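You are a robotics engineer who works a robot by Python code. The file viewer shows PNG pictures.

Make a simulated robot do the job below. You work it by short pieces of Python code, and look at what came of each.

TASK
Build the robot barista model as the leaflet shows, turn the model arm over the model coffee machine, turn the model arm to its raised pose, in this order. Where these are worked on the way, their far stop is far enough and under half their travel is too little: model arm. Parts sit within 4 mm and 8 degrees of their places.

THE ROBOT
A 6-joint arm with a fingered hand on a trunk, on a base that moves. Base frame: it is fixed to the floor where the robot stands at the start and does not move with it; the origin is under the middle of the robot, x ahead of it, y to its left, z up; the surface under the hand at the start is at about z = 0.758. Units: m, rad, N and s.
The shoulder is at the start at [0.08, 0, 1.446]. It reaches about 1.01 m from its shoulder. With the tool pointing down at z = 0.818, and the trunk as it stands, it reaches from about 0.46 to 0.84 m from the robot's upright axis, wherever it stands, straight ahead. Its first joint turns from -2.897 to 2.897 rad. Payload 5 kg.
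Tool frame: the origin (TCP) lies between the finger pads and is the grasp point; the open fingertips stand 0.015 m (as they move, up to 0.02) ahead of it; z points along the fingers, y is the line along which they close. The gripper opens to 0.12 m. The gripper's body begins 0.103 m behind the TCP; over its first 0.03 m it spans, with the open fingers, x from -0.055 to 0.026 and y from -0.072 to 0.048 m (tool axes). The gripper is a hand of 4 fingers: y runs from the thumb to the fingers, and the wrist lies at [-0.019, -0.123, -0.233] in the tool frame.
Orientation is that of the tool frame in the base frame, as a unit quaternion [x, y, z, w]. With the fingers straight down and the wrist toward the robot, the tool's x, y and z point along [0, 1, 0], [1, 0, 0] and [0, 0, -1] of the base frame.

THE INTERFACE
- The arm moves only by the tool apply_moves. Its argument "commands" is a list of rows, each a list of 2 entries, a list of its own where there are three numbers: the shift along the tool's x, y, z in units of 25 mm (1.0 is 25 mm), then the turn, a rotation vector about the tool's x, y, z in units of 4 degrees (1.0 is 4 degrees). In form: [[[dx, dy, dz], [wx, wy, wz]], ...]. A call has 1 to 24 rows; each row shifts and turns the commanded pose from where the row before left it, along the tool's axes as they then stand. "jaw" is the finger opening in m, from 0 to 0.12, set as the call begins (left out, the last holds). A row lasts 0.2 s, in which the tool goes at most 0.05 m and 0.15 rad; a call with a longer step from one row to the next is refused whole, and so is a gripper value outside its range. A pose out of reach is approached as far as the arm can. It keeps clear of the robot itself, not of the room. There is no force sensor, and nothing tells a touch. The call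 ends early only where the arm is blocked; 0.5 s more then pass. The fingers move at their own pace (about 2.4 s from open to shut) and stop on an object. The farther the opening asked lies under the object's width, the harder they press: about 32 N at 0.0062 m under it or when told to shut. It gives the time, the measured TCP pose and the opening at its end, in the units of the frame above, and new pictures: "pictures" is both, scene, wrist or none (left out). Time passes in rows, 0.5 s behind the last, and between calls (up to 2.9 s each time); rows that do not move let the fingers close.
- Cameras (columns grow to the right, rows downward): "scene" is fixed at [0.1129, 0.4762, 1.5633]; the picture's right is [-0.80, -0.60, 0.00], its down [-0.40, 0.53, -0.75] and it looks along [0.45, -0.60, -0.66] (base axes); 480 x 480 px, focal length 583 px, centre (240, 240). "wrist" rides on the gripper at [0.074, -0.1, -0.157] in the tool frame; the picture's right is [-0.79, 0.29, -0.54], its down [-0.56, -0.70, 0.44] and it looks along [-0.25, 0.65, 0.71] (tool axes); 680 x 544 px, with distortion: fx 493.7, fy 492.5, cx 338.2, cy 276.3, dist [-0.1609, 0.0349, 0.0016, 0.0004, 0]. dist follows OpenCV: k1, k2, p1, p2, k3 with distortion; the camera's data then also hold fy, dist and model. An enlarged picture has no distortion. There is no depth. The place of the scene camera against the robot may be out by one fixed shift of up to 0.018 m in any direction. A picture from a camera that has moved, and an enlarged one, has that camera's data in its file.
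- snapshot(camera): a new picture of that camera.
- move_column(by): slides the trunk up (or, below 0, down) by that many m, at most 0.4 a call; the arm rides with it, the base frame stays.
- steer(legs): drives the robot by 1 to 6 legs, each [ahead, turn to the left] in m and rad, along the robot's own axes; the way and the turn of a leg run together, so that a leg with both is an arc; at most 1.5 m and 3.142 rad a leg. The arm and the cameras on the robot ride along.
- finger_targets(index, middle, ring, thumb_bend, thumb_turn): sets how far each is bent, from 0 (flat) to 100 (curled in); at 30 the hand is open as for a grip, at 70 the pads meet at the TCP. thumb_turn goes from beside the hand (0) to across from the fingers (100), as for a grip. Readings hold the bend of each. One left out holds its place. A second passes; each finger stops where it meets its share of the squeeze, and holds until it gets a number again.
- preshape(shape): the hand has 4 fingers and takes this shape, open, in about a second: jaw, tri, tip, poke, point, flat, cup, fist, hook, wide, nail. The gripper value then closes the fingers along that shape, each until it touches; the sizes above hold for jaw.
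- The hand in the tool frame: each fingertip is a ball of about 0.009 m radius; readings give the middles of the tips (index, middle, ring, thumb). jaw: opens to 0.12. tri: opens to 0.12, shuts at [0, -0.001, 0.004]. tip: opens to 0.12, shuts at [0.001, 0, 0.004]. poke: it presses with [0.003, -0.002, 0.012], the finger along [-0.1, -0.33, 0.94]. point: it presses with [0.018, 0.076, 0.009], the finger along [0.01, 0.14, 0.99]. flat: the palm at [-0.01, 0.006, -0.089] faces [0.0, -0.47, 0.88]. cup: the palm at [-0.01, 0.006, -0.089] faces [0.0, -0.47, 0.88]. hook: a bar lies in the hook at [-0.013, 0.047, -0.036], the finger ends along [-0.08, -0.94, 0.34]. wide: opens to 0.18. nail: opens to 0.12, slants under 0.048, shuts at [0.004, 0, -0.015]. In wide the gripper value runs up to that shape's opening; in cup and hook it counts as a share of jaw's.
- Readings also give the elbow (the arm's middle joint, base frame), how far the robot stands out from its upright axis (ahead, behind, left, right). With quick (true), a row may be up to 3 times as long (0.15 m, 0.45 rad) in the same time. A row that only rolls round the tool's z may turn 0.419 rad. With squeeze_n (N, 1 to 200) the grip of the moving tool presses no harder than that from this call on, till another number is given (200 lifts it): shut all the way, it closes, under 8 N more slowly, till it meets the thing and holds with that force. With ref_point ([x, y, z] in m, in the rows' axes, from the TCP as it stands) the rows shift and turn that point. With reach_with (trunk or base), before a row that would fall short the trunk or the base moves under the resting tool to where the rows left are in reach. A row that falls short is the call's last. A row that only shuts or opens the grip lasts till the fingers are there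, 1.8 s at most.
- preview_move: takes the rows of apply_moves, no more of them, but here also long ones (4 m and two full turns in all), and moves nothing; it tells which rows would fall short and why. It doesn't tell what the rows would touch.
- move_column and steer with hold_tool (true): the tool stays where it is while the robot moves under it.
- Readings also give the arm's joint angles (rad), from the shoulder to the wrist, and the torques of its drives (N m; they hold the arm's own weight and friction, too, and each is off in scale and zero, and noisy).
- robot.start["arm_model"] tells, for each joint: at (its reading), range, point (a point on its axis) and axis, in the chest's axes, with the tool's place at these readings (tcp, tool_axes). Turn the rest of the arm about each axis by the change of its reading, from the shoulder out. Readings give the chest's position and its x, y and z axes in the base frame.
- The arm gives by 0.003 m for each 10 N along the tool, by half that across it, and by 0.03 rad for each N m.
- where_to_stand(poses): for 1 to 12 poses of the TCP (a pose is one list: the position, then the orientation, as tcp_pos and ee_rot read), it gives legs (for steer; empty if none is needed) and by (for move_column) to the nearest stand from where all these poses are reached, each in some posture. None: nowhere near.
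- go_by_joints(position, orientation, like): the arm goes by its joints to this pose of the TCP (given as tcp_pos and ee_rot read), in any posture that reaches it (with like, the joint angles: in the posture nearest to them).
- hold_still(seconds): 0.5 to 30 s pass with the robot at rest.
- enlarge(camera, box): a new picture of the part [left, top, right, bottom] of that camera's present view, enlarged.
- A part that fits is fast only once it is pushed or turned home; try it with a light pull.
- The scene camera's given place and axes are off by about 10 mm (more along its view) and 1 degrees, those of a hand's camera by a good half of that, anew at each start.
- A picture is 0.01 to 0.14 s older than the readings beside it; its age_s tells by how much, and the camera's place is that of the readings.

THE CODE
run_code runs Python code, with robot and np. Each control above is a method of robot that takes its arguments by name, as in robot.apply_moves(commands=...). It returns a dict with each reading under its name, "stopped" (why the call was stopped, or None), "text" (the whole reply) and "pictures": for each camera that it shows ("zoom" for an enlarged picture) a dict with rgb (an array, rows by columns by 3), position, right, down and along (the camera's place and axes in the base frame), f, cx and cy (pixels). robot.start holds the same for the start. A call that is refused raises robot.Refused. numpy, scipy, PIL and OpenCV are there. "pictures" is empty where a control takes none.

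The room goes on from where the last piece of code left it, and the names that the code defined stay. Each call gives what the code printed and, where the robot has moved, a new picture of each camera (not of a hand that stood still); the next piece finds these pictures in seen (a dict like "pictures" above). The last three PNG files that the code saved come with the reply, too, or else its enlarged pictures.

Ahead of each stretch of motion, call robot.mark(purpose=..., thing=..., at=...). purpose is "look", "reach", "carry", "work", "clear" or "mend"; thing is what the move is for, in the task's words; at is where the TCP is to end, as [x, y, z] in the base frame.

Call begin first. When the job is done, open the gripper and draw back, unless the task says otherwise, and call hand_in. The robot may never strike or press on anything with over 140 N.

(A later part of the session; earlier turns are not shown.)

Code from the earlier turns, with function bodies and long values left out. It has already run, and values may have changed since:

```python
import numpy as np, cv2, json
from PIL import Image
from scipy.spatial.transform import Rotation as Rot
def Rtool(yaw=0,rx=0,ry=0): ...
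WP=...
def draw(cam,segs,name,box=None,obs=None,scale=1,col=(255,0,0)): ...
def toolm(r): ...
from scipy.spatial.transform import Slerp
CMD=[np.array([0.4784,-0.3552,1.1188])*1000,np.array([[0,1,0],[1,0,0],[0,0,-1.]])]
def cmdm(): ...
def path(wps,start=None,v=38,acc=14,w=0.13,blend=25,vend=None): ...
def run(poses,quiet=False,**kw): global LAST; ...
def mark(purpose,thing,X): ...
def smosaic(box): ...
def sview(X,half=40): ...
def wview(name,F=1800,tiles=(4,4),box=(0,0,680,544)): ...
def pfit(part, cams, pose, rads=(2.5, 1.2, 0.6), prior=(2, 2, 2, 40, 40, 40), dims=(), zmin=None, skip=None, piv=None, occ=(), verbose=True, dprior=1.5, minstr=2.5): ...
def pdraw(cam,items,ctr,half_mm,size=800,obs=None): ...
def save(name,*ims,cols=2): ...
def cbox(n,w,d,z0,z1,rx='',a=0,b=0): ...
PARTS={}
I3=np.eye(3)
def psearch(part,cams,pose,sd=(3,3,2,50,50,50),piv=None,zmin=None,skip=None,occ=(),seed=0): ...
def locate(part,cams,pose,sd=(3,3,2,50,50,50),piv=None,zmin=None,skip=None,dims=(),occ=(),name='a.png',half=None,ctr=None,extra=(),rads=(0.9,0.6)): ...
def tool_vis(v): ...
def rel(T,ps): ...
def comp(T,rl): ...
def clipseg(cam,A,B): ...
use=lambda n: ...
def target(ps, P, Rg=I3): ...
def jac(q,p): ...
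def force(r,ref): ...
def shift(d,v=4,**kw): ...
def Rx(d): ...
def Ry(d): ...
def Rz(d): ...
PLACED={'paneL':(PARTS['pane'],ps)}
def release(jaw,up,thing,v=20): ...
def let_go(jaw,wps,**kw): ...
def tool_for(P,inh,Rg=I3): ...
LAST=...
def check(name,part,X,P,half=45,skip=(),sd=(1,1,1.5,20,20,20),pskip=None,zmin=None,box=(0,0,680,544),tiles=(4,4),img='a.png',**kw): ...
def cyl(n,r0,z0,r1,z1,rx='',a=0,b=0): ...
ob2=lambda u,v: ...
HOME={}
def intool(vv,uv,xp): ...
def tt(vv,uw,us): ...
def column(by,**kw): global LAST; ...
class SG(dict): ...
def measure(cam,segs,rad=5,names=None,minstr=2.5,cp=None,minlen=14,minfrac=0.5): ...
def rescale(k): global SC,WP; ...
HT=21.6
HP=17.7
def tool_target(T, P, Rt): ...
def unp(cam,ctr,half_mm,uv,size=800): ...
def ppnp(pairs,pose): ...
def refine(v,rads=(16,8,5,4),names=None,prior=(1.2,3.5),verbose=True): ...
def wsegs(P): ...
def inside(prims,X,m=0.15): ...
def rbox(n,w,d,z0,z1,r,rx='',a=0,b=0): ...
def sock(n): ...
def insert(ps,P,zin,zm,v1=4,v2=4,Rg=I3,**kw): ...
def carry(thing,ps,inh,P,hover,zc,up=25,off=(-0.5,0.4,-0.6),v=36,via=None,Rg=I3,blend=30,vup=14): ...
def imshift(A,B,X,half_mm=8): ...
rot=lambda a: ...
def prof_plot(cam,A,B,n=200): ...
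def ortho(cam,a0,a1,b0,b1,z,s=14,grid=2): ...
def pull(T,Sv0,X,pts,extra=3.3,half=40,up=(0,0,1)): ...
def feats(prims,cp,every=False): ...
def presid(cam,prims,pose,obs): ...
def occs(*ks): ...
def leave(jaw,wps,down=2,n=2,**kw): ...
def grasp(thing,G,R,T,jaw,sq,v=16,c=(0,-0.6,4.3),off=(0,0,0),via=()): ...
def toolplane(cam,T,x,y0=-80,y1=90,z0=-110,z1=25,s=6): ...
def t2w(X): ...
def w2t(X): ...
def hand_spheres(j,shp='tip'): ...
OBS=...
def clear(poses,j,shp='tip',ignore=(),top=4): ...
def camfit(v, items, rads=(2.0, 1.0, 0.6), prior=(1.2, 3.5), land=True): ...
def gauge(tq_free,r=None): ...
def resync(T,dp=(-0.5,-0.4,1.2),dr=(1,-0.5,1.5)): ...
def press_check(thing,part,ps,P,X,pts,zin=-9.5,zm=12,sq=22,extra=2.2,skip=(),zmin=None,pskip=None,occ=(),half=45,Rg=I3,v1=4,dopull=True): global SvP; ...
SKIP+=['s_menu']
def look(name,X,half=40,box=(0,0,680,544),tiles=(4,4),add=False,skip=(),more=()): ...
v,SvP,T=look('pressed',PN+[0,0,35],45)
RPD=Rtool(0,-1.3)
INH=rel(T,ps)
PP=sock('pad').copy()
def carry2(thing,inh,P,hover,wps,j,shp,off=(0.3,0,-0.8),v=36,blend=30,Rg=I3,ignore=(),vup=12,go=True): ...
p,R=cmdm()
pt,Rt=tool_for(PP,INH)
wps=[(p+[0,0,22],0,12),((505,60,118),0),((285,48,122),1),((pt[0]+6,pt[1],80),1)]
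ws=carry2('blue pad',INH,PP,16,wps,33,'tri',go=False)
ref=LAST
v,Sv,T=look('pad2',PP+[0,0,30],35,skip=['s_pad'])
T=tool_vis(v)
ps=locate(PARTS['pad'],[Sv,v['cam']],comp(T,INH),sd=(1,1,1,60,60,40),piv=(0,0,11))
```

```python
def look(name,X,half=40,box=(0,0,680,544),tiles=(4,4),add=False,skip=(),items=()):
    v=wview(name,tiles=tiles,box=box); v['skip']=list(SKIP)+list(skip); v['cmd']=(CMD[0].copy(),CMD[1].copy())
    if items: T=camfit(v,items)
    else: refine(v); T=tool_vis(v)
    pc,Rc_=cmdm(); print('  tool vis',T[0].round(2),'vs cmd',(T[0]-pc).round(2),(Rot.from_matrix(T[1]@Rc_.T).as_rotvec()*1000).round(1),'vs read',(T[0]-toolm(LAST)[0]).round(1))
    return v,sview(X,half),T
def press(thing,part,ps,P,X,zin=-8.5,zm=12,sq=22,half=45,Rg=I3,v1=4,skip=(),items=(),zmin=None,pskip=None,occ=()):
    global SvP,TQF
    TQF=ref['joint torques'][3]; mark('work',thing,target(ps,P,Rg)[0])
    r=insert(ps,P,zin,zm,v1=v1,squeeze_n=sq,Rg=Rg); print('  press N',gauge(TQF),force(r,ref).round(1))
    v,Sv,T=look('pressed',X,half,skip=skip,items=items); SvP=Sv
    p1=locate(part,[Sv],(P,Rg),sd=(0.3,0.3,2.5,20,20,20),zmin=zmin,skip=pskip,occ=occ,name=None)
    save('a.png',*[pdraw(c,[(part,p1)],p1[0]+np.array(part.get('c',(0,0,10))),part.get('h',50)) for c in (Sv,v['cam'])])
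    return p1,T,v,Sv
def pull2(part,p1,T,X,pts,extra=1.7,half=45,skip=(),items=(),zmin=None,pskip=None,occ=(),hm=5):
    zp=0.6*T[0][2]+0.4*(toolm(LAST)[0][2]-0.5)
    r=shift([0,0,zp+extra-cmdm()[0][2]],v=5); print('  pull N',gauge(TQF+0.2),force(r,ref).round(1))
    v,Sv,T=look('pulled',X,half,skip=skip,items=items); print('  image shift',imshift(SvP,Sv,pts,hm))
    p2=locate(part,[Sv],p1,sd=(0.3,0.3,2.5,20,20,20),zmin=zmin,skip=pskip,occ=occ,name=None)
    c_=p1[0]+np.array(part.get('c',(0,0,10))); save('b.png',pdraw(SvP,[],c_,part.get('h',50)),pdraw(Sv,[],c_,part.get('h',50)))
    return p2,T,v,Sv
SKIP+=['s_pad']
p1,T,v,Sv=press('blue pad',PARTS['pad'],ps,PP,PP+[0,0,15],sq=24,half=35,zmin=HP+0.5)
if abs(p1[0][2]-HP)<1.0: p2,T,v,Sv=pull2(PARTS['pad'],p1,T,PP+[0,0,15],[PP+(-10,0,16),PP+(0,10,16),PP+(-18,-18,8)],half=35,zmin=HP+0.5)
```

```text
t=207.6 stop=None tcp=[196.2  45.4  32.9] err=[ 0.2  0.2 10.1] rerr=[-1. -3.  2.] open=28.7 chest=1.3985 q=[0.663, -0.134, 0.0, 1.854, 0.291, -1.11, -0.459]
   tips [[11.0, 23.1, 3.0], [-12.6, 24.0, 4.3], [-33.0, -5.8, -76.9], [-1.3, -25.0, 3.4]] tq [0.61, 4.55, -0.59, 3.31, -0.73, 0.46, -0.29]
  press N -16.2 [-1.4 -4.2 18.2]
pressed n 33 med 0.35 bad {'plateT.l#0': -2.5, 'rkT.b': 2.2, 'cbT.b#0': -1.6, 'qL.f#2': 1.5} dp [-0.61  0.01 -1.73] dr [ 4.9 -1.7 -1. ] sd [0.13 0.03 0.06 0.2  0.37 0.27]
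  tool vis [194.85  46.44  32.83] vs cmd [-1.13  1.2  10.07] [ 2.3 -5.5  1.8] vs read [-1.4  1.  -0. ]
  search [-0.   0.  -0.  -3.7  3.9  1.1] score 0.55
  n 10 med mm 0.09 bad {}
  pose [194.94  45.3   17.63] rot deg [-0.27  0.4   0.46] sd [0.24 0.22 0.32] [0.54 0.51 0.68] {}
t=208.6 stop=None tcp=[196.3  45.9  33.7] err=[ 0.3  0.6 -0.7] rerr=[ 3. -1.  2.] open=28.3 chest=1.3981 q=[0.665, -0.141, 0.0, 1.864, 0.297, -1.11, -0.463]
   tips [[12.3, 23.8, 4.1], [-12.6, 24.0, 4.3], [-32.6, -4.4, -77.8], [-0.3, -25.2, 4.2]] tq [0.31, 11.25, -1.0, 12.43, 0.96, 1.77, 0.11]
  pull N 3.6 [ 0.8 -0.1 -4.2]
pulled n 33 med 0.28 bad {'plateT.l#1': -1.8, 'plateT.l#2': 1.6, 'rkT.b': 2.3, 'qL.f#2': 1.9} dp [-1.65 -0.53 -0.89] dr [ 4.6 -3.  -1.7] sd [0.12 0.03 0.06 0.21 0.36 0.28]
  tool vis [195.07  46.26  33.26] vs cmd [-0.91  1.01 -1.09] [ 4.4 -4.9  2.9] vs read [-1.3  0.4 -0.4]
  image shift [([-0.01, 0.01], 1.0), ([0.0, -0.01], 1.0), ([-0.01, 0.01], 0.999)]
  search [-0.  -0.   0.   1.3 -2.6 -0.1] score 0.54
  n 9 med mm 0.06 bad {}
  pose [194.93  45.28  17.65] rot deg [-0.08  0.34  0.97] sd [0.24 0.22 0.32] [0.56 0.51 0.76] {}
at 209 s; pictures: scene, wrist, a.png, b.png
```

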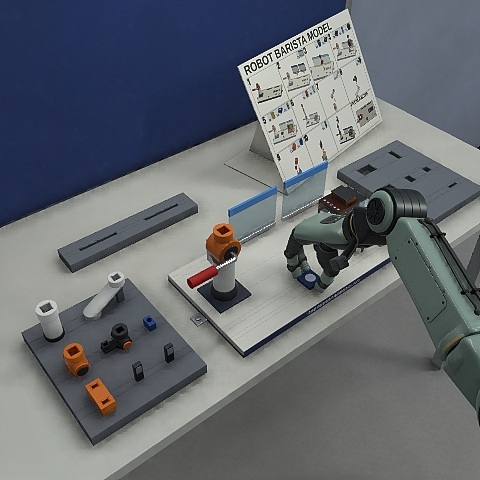

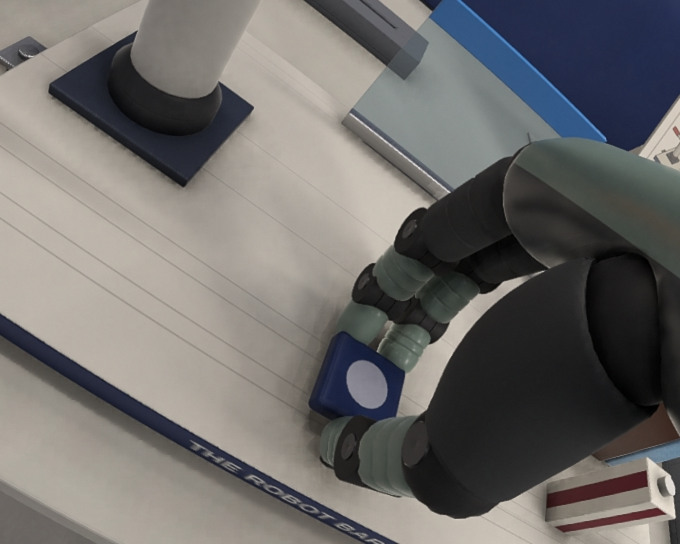

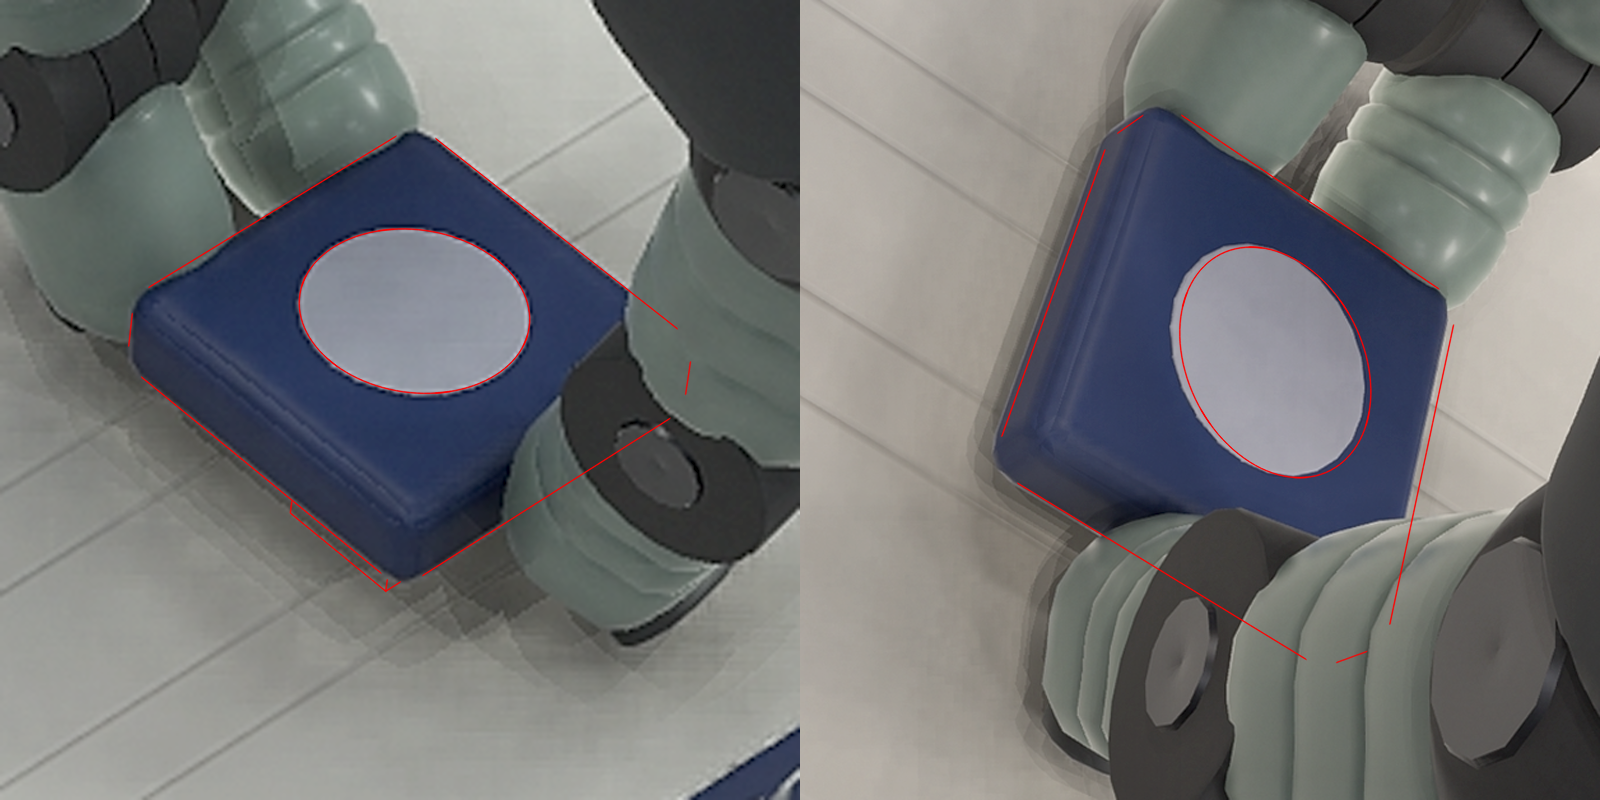

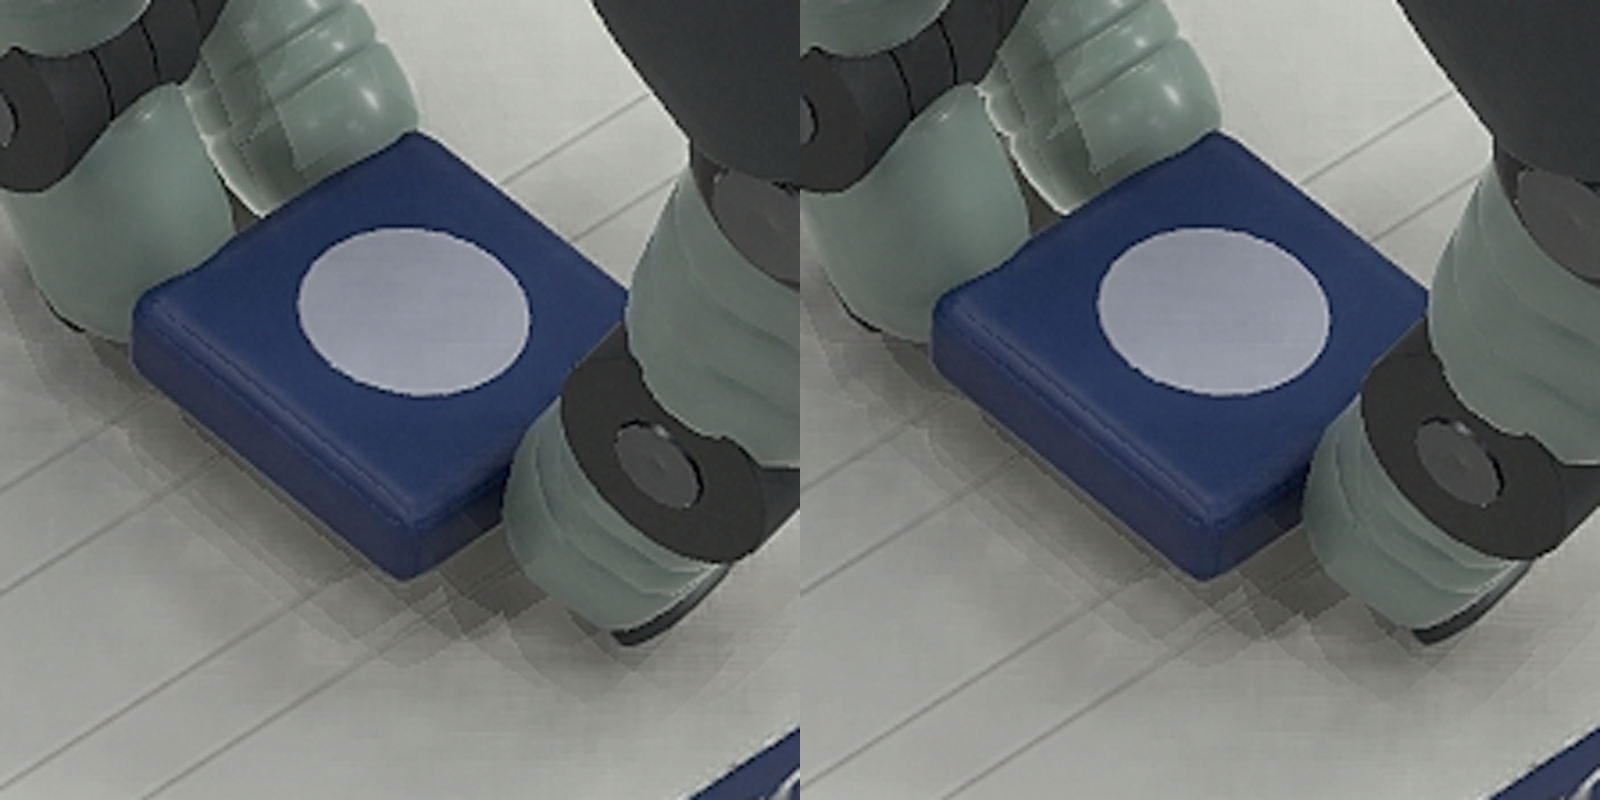

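```python
PLACED['pad']=(PARTS['pad'],(PP.copy(),I3)); OBS['pad']=(177,213,27,63.5,17,34)
SL=smosaic([15,205,255,440])
def gam(im,g=0.7): return (255*(im/255.)**g).astype(np.uint8)
Image.fromarray(gam(SL.img[260*6:425*6,25*6:190*6])).resize((1485,1485),Image.BICUBIC).save('a.png')
Image.fromarray(gam(SL.img[212*6:318*6,178*6:258*6])).resize((960,1272),Image.BICUBIC).save('b.png')
```

```text
at 209 s; pictures: a.png, b.png
```

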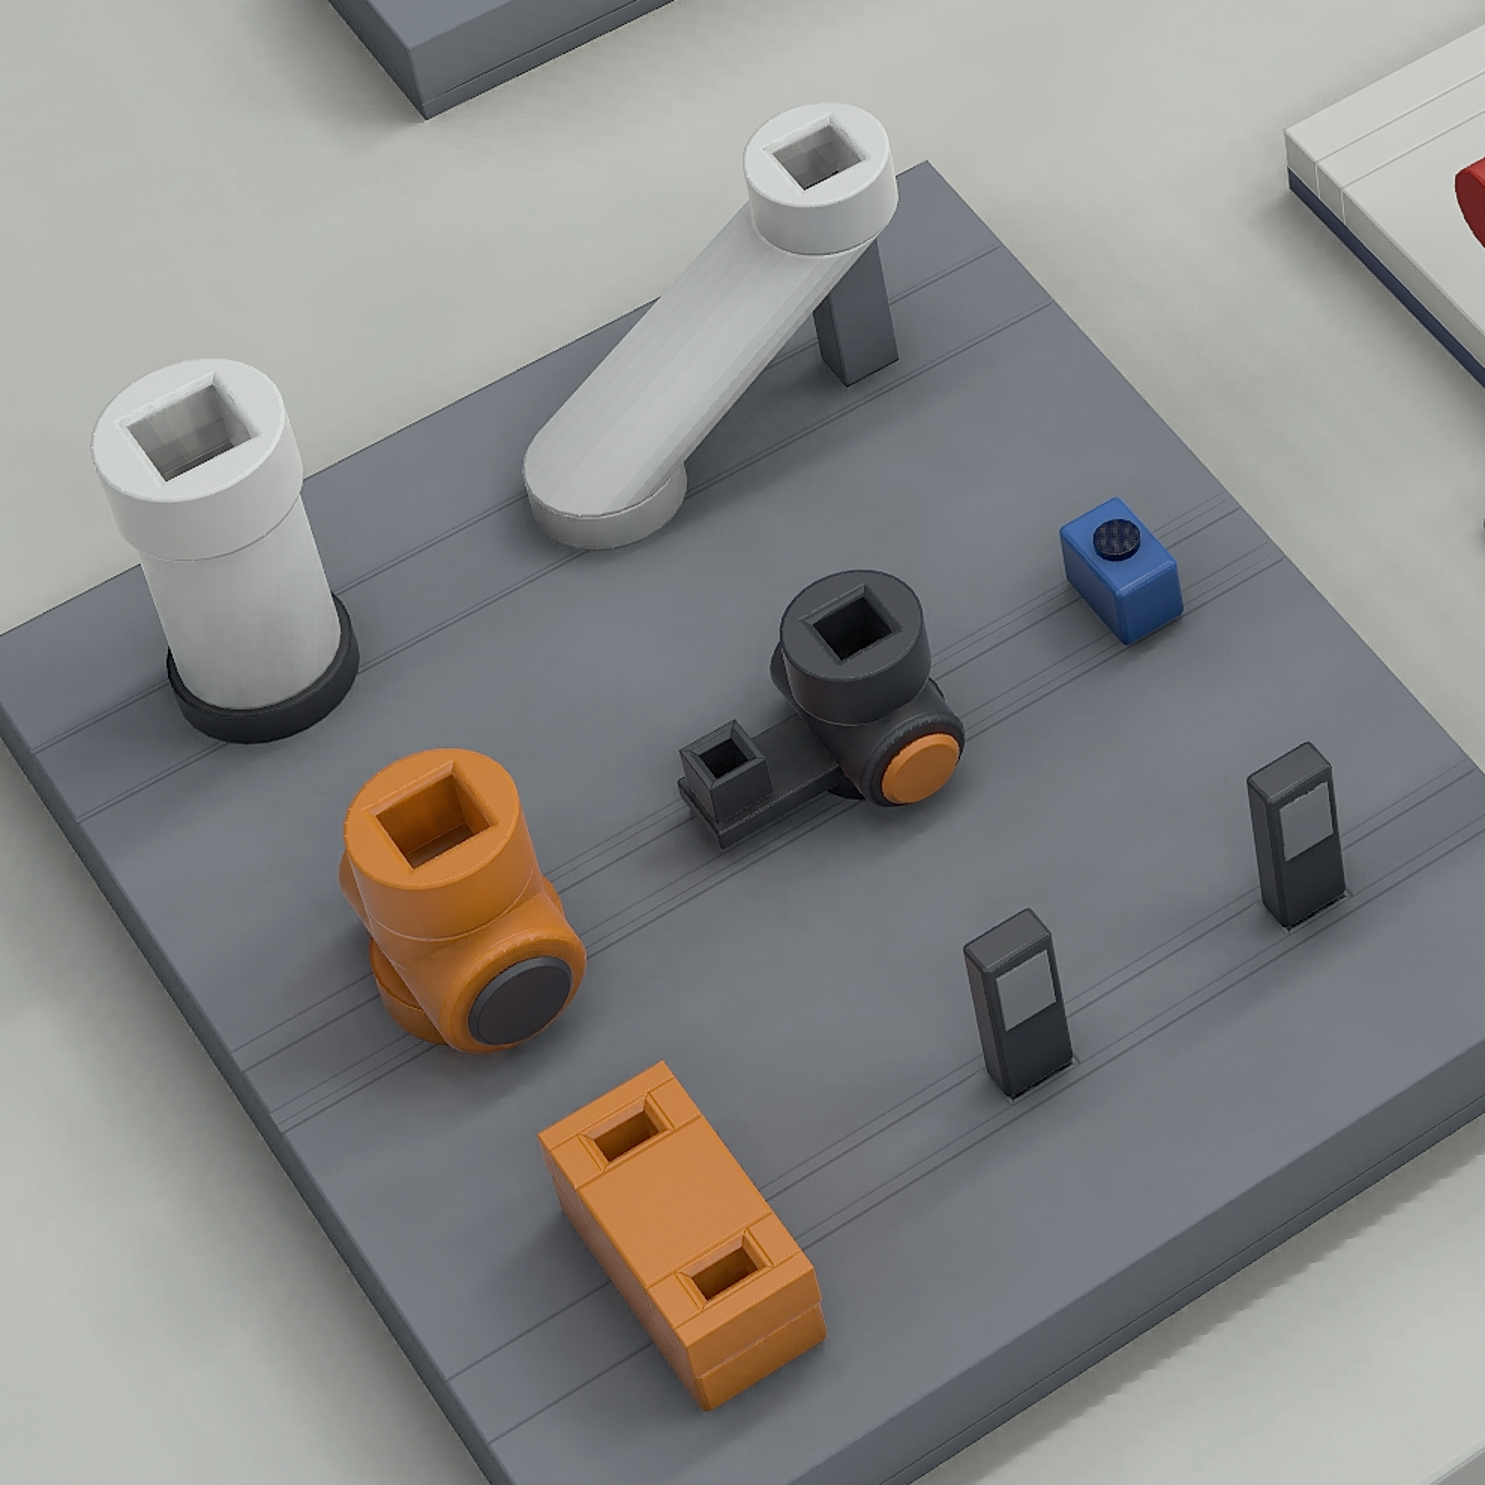

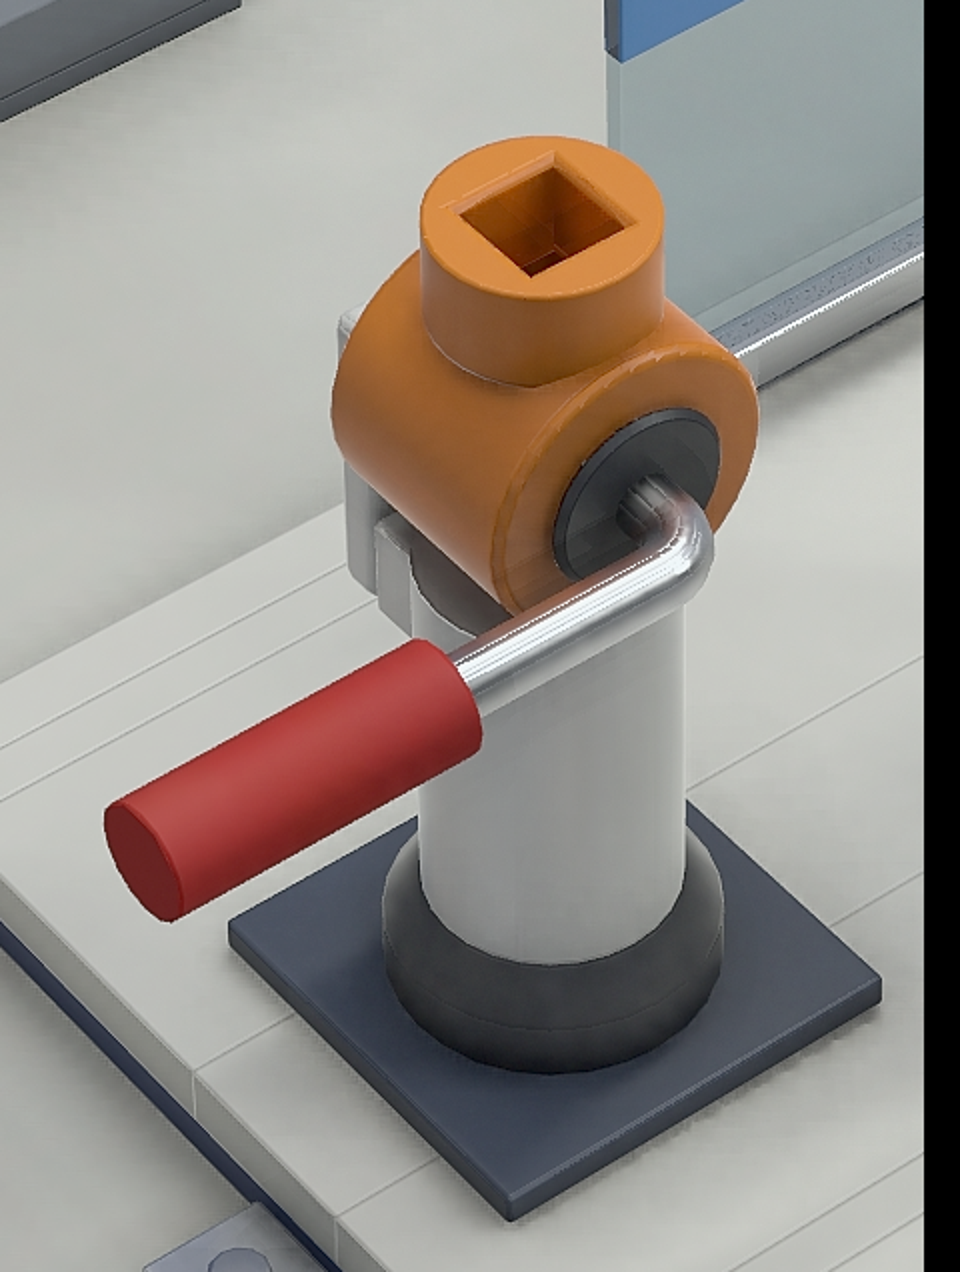

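```python
def ua(x,y): return np.array([150+x*2/3,1560+y*2/3])
def ub(x,y): return np.array([178*6+x/2,212*6+y/2])
def hitp(cam,uv,ax,val):
    d=cam.ray(uv); return cam.p+d*(val-cam.p[ax])/d[ax]
for nm,pt_ in [('l1',(35,750)),('l2',(78,818)),('l3',(233,1050)),('l4',(245,1070)),('l5',(271,1111)),('l6',(277,1120)),('l7',(285,1132)),('l8',(447,1380)),('l9',(490,1442)),('r1',(998,246)),('r2',(1050,303)),('r3',(1223,493)),('r4',(1237,510)),('r5',(1270,546)),('r6',(1282,560)),('r7',(1470,768)),('r8',(1484,817)),('post',(849,385)),('post2',(899,360)),('cam',(1128,644)),('cam2',(1184,613)),('f1',(1013,1098)),('f1b',(1074,1062)),('f2',(1290,928)),('f2b',(1347,893)),('g1',(709,1411)),('g2',(827,1338))]:
    print(nm,hitp(SL,ua(*pt_),2,HT).round(1))
print()
for nm,pt_,b_ in [('uarm top',(191,430),216.5),('fore top',(818,154),216.5),('elbow top',(433,818),137),('wrist top',(852,624),137),('bracket top',(721,750),137),('cam top',(1117,538),137),('grip top',(675,1200),60),('f1 top',(1008,940),60),('f2 top',(1290,772),60)]:
    print(nm,hitp(SL,ua(*pt_),1,b_).round(1))
print('shoulder top',hitp(SL,ub(542,217),1,125.1).round(1),hitp(SL,ub(542,217),0,55).round(1))
```

```text
l1 [-273.7  235.3   21.6]
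l2 [-274.   215.6   21.6]
l3 [-273.7  151.    21.6]
l4 [-273.9  145.8   21.6]
l5 [-274.   135.2   21.6]
l6 [-274.   132.8   21.6]
l7 [-274.   129.7   21.6]
l8 [-274.2   67.9   21.6]
l9 [-274.    52.9   21.6]
r1 [-66.1 234.8  21.6]
r2 [-66.  214.7  21.6]
r3 [-65.9 150.8  21.6]
r4 [-66.1 145.4  21.6]
r5 [-66.1 133.8  21.6]
r6 [-66.2 129.5  21.6]
r7 [-66.2  66.   21.6]
r8 [-70.6  55.2  21.6]
post [-109.1  220.6   21.6]
post2 [-97.9 220.2  21.6]
cam [-100.5  130.4   21.6]
cam2 [-88.1 130.2  21.6]
f1 [-170.7   56.7   21.6]
f1b [-158.3   56.5   21.6]
f2 [-112.4   56.7   21.6]
f2b [-100.    56.7   21.6]
g1 [-242.6   35.4   21.6]
g2 [-220.2   35.2   21.6]

uarm top [-233.2  216.5  100.1]
fore top [-107.9  216.5   90.3]
elbow top [-232.3  137.    69.4]
wrist top [-150.9  137.    59.9]
bracket top [-180.   137.    46.3]
cam top [-96.4 137.   43.5]
grip top [-231.7   60.    44.2]
f1 top [-164.8   60.    59.7]
f2 top [-106.9   60.    59.6]
shoulder top [ 54.8 125.1 172.5] [ 55.  125.4 172.2]
at 209 s; pictures: none, as the robot has not moved
```

```python
for nm,pts_,b_ in [('uarm top',[(191,430),(117,427),(217,372),(263,433),(166,488)],225.2),('fore top',[(818,154),(761,151),(836,114),(871,157),(804,193)],225.2),('elbow top',[(433,818),(367,815),(456,761),(499,824),(413,872)],140.3),('wrist top',[(852,624),(800,621),(868,583),(904,627),(840,663)],140.3),('bracket top',[(721,750),(680,751),(735,721),(765,758),(711,789)],140.3),('cam top',[(1117,538),(1060,530),(1117,498),(1178,562),(1122,596)],140.3),('grip top',[(675,1200),(538,1135),(663,1061),(815,1268),(685,1345)],60.4),('f1 top',[(1008,940)],60.4),('f2 top',[(1290,772)],60.4)]:
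    X=hitp(SL,ua(*pts_[0]),1,b_); print(nm,X.round(1),[(hitp(SL,ua(*p_),2,X[2])-X)[:2].round(1).tolist() for p_ in pts_[1:]],'r',)
X=hitp(SL,ub(542,217),1,125.2); print('sh',X,[(hitp(SL,ub(*p_),2,X[2])-X)[:2].round(1).tolist() for p_ in [(448,211),(555,152),(638,223),(531,280),(420,217),(664,217)]])
for nm,p_,z in [('uarm',(92,445),88),('uarm',(288,410),88),('fore',(744,160),79),('fore',(891,150),79),('elb',(345,830),64.5),('elb',(520,800),64.5),('wr',(781,632),56),('wr',(922,618),56),('ubase',(168,665),28),('ubase',(358,650),28),('fbase',(524,475),30),('fbase',(686,470),30)]: print(nm,hitp(SL,ua(*p_),2,z).round(1))
print('gs',[hitp(SL,ua(*p_),2,43.7).round(1).tolist() for p_ in [(576,1133),(649,1090),(673,1124),(601,1166),(676,1273),(751,1227),(775,1264),(701,1308)]])
```

```text
uarm top [-231.3  225.2   90.9] [[-10.1, 8.9], [9.7, 10.1], [9.8, -8.7], [-9.4, -10.0]] r
fore top [-104.3  225.2   81. ] [[-8.2, 7.5], [8.2, 7.3], [7.6, -7.0], [-7.3, -7.4]] r
elbow top [-231.5  140.3   65.3] [[-8.7, 7.7], [8.8, 8.7], [8.4, -8.3], [-8.0, -8.3]] r
wrist top [-149.7  140.3   55.7] [[-7.1, 6.5], [7.2, 6.6], [7.1, -6.5], [-6.3, -6.5]] r
bracket top [-178.9  140.3   42. ] [[-6.0, 4.4], [5.2, 4.3], [5.4, -6.5], [-5.7, -6.6]] r
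cam top [-94.8 140.3  39.2] [[-7.4, 8.4], [5.3, 8.4], [5.9, -12.1], [-6.8, -12.6]] r
grip top [-231.6   60.4   43.6] [[-12.0, 25.8], [11.8, 25.8], [11.9, -26.1], [-12.1, -25.5]] r
f1 top [-164.6   60.4   59.1] [] r
f2 top [-106.7   60.4   59. ] [] r
sh [ 54.8794 125.2    172.404 ] [[-9.5, 9.0], [9.8, 9.8], [9.7, -9.2], [-9.1, -9.4], [-13.3, 10.4], [13.3, -10.4]]
uarm [-246.2  235.6   88. ]
uarm [-214.8  221.5   88. ]
fore [-115.6  234.5   79. ]
fore [-92.  219.3  79. ]
elb [-244.5  148.    64.5]
elb [-217.7  135.    64.5]
wr [-160.8  146.4   56. ]
wr [-139.   133.3   56. ]
ubase [-246.8  233.    28. ]
ubase [-217.3  214.2   28. ]
fbase [-173.1  232.1   30. ]
fbase [-147.9  213.8   30. ]
gs [[-238.4, 82.5, 43.7], [-224.5, 82.4, 43.7], [-224.6, 73.8, 43.7], [-238.2, 74.0, 43.7], [-238.2, 47.8, 43.7], [-224.1, 47.8, 43.7], [-224.5, 39.1, 43.7], [-238.2, 39.3, 43.7]]
at 209 s; pictures: none, as the robot has not moved
```

```python
def sockbox(n,w,d,z,a=0,b=0): return cbox(n,w,d,z-0.1,z+0.01,'T',a=a,b=b)
PARTS['uarm']=dict(d=dict(h=70,rt=17,zc=56,r=16,rb=17.5,hb=8,s=19,pw=14,ph=10),h=55,c=(0,0,32),f=lambda D:[cyl('top',D['rt'],D['zc'],D['rt'],D['h']),cyl('tube',D['r'],D['hb'],D['r'],D['zc'],'S'),cyl('base',D['rb'],0,D['rb'],D['hb']),sockbox('sock',D['s'],D['s'],D['h']),cbox('peg',D['pw'],D['pw'],-D['ph'],0,'B|V')])
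def fore_f(D):
    return [cyl('top',D['rt'],D['zc'],D['rt'],D['h'],'T|S',a=D['da']),('cyl','tube',(D['a0'],0,D['z0']),D['r'],(D['a1'],0,D['z1']),D['r'],'S'),cyl('base',D['rb'],0,D['rb'],D['hb'],'B|S'),sockbox('sock',D['s'],D['s'],D['h'],a=D['da']),cbox('peg',D['pw'],D['pw'],-D['ph'],0,'B|V')]
PARTS['fore']=dict(d=dict(h=60,rt=14,zc=48,da=56,r=11,a0=0,z0=8,a1=56,z1=48,rb=15,hb=8,s=15,pw=12,ph=10),h=58,c=(28,0,28),f=fore_f)
PARTS['elb']=dict(d=dict(h=44,rt=15,zc=29,rb=16,hb=6,R=15,zr=20,L=20,rc=9.5,Lc=21.5,s=16.7,pw=14,ph=10),h=40,c=(0,0,20),f=lambda D:[cyl('top',D['rt'],D['zc'],D['rt'],D['h'],'T|S'),cyl('base',D['rb'],0,D['rb'],D['hb'],'B|S'),('cyl','hub',(0,-D['L'],D['zr']),D['R'],(0,D['L'],D['zr']),D['R'],'S'),('cyl','cap',(0,-D['Lc'],D['zr']),D['rc'],(0,D['Lc'],D['zr']),D['rc'],'B'),sockbox('sock',D['s'],D['s'],D['h']),cbox('peg',D['pw'],D['pw'],-D['ph'],0,'B|V')])
PARTS['wrist']=dict(d=dict(h=34,rt=12.5,zc=22,R=11,zr=14,L=18,rc=7.5,Lc=19.5,s=13,ba=-29,bw=11,bd=11,bh=20,bz=10,pz0=5,pd=14,pa=-36,pw=10,ph=8),h=40,c=(-10,0,16),f=lambda D:[cyl('top',D['rt'],D['zc'],D['rt'],D['h'],'T|S'),('cyl','hub',(0,-D['L'],D['zr']),D['R'],(0,D['L'],D['zr']),D['R'],'S'),('cyl','cap',(0,-D['Lc'],D['zr']),D['rc'],(0,D['Lc'],D['zr']),D['rc'],'B'),sockbox('sock',D['s'],D['s'],D['h']),cbox('brk',D['bw'],D['bd'],D['bz'],D['bh'],'T|V',a=D['ba']),('box','arm',D['pa'],-8,-D['pd']/2,D['pd']/2,D['pz0'],D['bz'],r'T\.[fbl]|B\.[fl]'),cyl('base',11,0,11,5,'none'),cbox('peg',D['pw'],D['pw'],-D['ph'],0,'B|V')])
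PARTS['grip']=dict(d=dict(w=24,d=52,h=22,sb=17.4,sw=13.7,sd=8.6,pw=8,ph=8),h=42,c=(0,0,10),f=lambda D:[cbox('body',D['w'],D['d'],0,D['h']),sockbox('s1',D['sw'],D['sd'],D['h'],b=-D['sb']),sockbox('s2',D['sw'],D['sd'],D['h'],b=D['sb']),cbox('peg',D['pw'],D['pw'],-D['ph'],0,'B|V')])
PARTS['cam']=dict(d=dict(w=13.5,d=21,h=16,r=1.5,rl=4.3,hl=17.5,pw=6,ph=8),h=24,c=(0,0,6),f=lambda D:[rbox('body',D['w'],D['d'],0,D['h'],D['r']),cyl('lens',D['rl'],D['h'],D['rl'],D['hl'],'T'),cbox('peg',D['pw'],D['pw'],-D['ph'],0,'B|V')])
PARTS['fin']=dict(d=dict(w=13,d=8,h=38,r=1.2,gw=10,g0=21,g1=35,pw=9,pd=4,ph=8),h=30,c=(0,0,15),f=lambda D:[rbox('body',D['w'],D['d'],0,D['h'],D['r']),('box','gp',-D['gw']/2,D['gw']/2,-D['d']/2-0.3,0,D['g0'],D['g1'],r'T\.f|B\.f|V\.f'),cbox('peg',D['pw'],D['pd'],-D['ph'],0,'B|V')])
PARTS['sh']=dict(d=dict(rt=17,zc=-15,s=19,R=24,zr=-34,L=20,rc=13,Lc=22),h=45,c=(0,0,-22),f=lambda D:[cyl('top',D['rt'],D['zc'],D['rt'],0,'T|S'),('cyl','hub',(0,-D['L'],D['zr']),D['R'],(0,D['L'],D['zr']),D['R'],'S'),('cyl','cap',(0,-D['Lc'],D['zr']),D['rc'],(0,D['Lc'],D['zr']),D['rc'],'B'),sockbox('sock',D['s'],D['s'],0)])
HOME.update(uarm=np.array([-231.4,225.2,HT]),fore=np.array([-160.4,225.2,HT]),elb=np.array([-231.5,140.3,HT]),wrist=np.array([-149.7,140.3,HT]),grip=np.array([-231.6,60.4,HT]),cam=np.array([-94.8,140.3,HT]),fin1=np.array([-164.6,60.4,HT]),fin2=np.array([-106.5,60.4,HT]))
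ims=[]
for k,hk,dims in [('uarm','uarm',('h','rt','zc','r','rb','hb','s')),('fore','fore',('h','rt','da','r','z0','z1','rb','s')),('elb','elb',('h','rt','rb','R','zr','rc','Lc','s')),('wrist','wrist',('h','rt','R','zr','rc','Lc','s','ba','bw','bd','bh','bz','pz0','pd','pa'))]:
    print(k); ps_,OB=pfit(PARTS[k],[SL],(HOME[hk],I3),rads=(2,1.2,0.6),prior=(1,0.1,0.05,0.5,0.5,8),dims=dims,zmin=HT-0.1,skip='peg'); HOME[hk]=ps_[0]
    ims.append(pdraw(SL,[(PARTS[k],ps_)],ps_[0]+PARTS[k]['c'],PARTS[k]['h'],obs=OB[0]))
save('a.png',*ims); ims=[]
for k,hk,dims in [('grip','grip',('w','d','h','sb','sw','sd')),('cam','cam',('w','d','h','rl','hl')),('fin','fin1',('w','d','h','gw','g0','g1'))]:
    print(k); ps_,OB=pfit(PARTS[k],[SL],(HOME[hk],I3),rads=(2,1.2,0.6),prior=(1,0.1,0.05,0.5,0.5,8),dims=dims,zmin=HT-0.1,skip='peg'); HOME[hk]=ps_[0]
    ims.append(pdraw(SL,[(PARTS[k],ps_)],ps_[0]+PARTS[k]['c'],PARTS[k]['h'],obs=OB[0]))
SH,OB=pfit(PARTS['sh'],[SL],(np.array([54.9,125.2,172.4]),I3),rads=(3,1.5,0.6),prior=(0.15,0.15,1,1,8,8),dims=('rt','s','R','zr','rc','Lc'),dprior=2.5)
ims.append(pdraw(SL,[(PARTS['sh'],SH)],SH[0]+PARTS['sh']['c'],45,obs=OB[0])); save('b.png',*ims)
```

```text
uarm
  n 29 med mm 0.09 bad {'baseT.3': 0.4, 'sockT.b': 0.7}
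  pose [-231.66  225.21   21.6 ] rot deg [0.   0.01 0.05] sd [0.04 0.08 0.05] [0.03 0.03 0.44] {'h': (69.45, 0.14), 'rt': (16.88, 0.05), 'zc': (53.6, 0.19), 'r': (15.01, 0.09), 'rb': (16.84, 0.06), 'hb': (8.14, 0.2), 's': (16.98, 0.18)}
fore
  n 18 med mm 0.09 bad {'baseS.1': 0.4, 'sockT.r': 0.7}
  pose [-159.69  225.27   21.62] rot deg [-0.    0.   -0.11] sd [0.12 0.09 0.05] [0.03 0.03 0.4 ] {'h': (59.45, 0.43), 'rt': (13.86, 0.06), 'da': (55.13, 0.21), 'r': (12.07, 0.12), 'z0': (9.24, 0.49), 'z1': (47.11, 0.69), 'rb': (14.73, 0.11), 's': (13.61, 0.28)}
elb
  n 19 med mm 0.07 bad {}
  pose [-231.75  140.31   21.6 ] rot deg [ 0.    0.   -0.01] sd [0.06 0.09 0.05] [0.03 0.03 0.32] {'h': (43.98, 0.16), 'rt': (14.98, 0.05), 'rb': (16.87, 0.12), 'R': (14.69, 0.09), 'zr': (18.54, 0.53), 'rc': (11.29, 0.3), 'Lc': (22.83, 0.44), 's': (17.01, 0.15)}
wrist
  n 32 med mm 0.1 bad {}
  pose [-149.83  140.3    21.6 ] rot deg [-0.    0.   -0.25] sd [0.08 0.1  0.05] [0.03 0.03 0.28] {'h': (34.18, 0.17), 'rt': (12.87, 0.06), 'R': (11.25, 0.12), 'zr': (12.07, 0.45), 'rc': (8.15, 0.12), 'Lc': (20.04, 0.33), 's': (13.32, 0.19), 'ba': (-28.98, 0.13), 'bw': (11.43, 0.2), 'bd': (10.38, 0.23), 'bh': (19.75, 0.27), 'bz': (9.17, 0.24), 'pz0': (8.09, 0.31), 'pd': (15.07, 0.22), 'pa': (-35.93, 0.14)}
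grip
  n 17 med mm 0.14 bad {'bodyT.f': -0.4, 'bodyB.f': 0.5}
  pose [-231.57   60.47   21.61] rot deg [ 0.    0.   -0.01] sd [0.06 0.1  0.05] [0.03 0.03 0.14] {'w': (23.74, 0.11), 'd': (51.47, 0.24), 'h': (22.23, 0.18), 'sb': (17.1, 0.08), 'sw': (13.72, 0.19), 'sd': (7.94, 0.17)}
cam
  n 12 med mm 0.02 bad {'lensT.2': 0.5, 'lensT.5': 0.5}
  pose [-94.9 140.3  21.6] rot deg [ 0.   -0.    0.05] sd [0.09 0.09 0.05] [0.03 0.03 0.41] {'w': (13.8, 0.17), 'd': (21.83, 0.3), 'h': (16.1, 0.3), 'rl': (4.95, 0.17), 'hl': (17.11, 0.28)}
fin
  n 10 med mm 0.05 bad {'bodyT.r': -0.4}
  pose [-164.9    60.34   21.59] rot deg [ 0.    0.   -0.09] sd [0.08 0.09 0.05] [0.03 0.03 0.43] {'w': (13.58, 0.19), 'd': (8.74, 0.33), 'h': (37.7, 0.37), 'gw': (10.05, 0.21), 'g0': (20.74, 0.33), 'g1': (36.11, 0.33)}
  n 19 med mm 0.05 bad {}
  pose [ 54.9  125.21 172.61] rot deg [ 0.01  0.23 -0.2 ] sd [0.1  0.12 0.15] [0.06 0.31 0.29] {'rt': (16.96, 0.06), 's': (18.23, 0.19), 'R': (24.03, 0.09), 'zr': (-37.54, 0.36), 'rc': (14.85, 0.09), 'Lc': (21.46, 0.31)}
at 209 s; pictures: a.png, b.png
```

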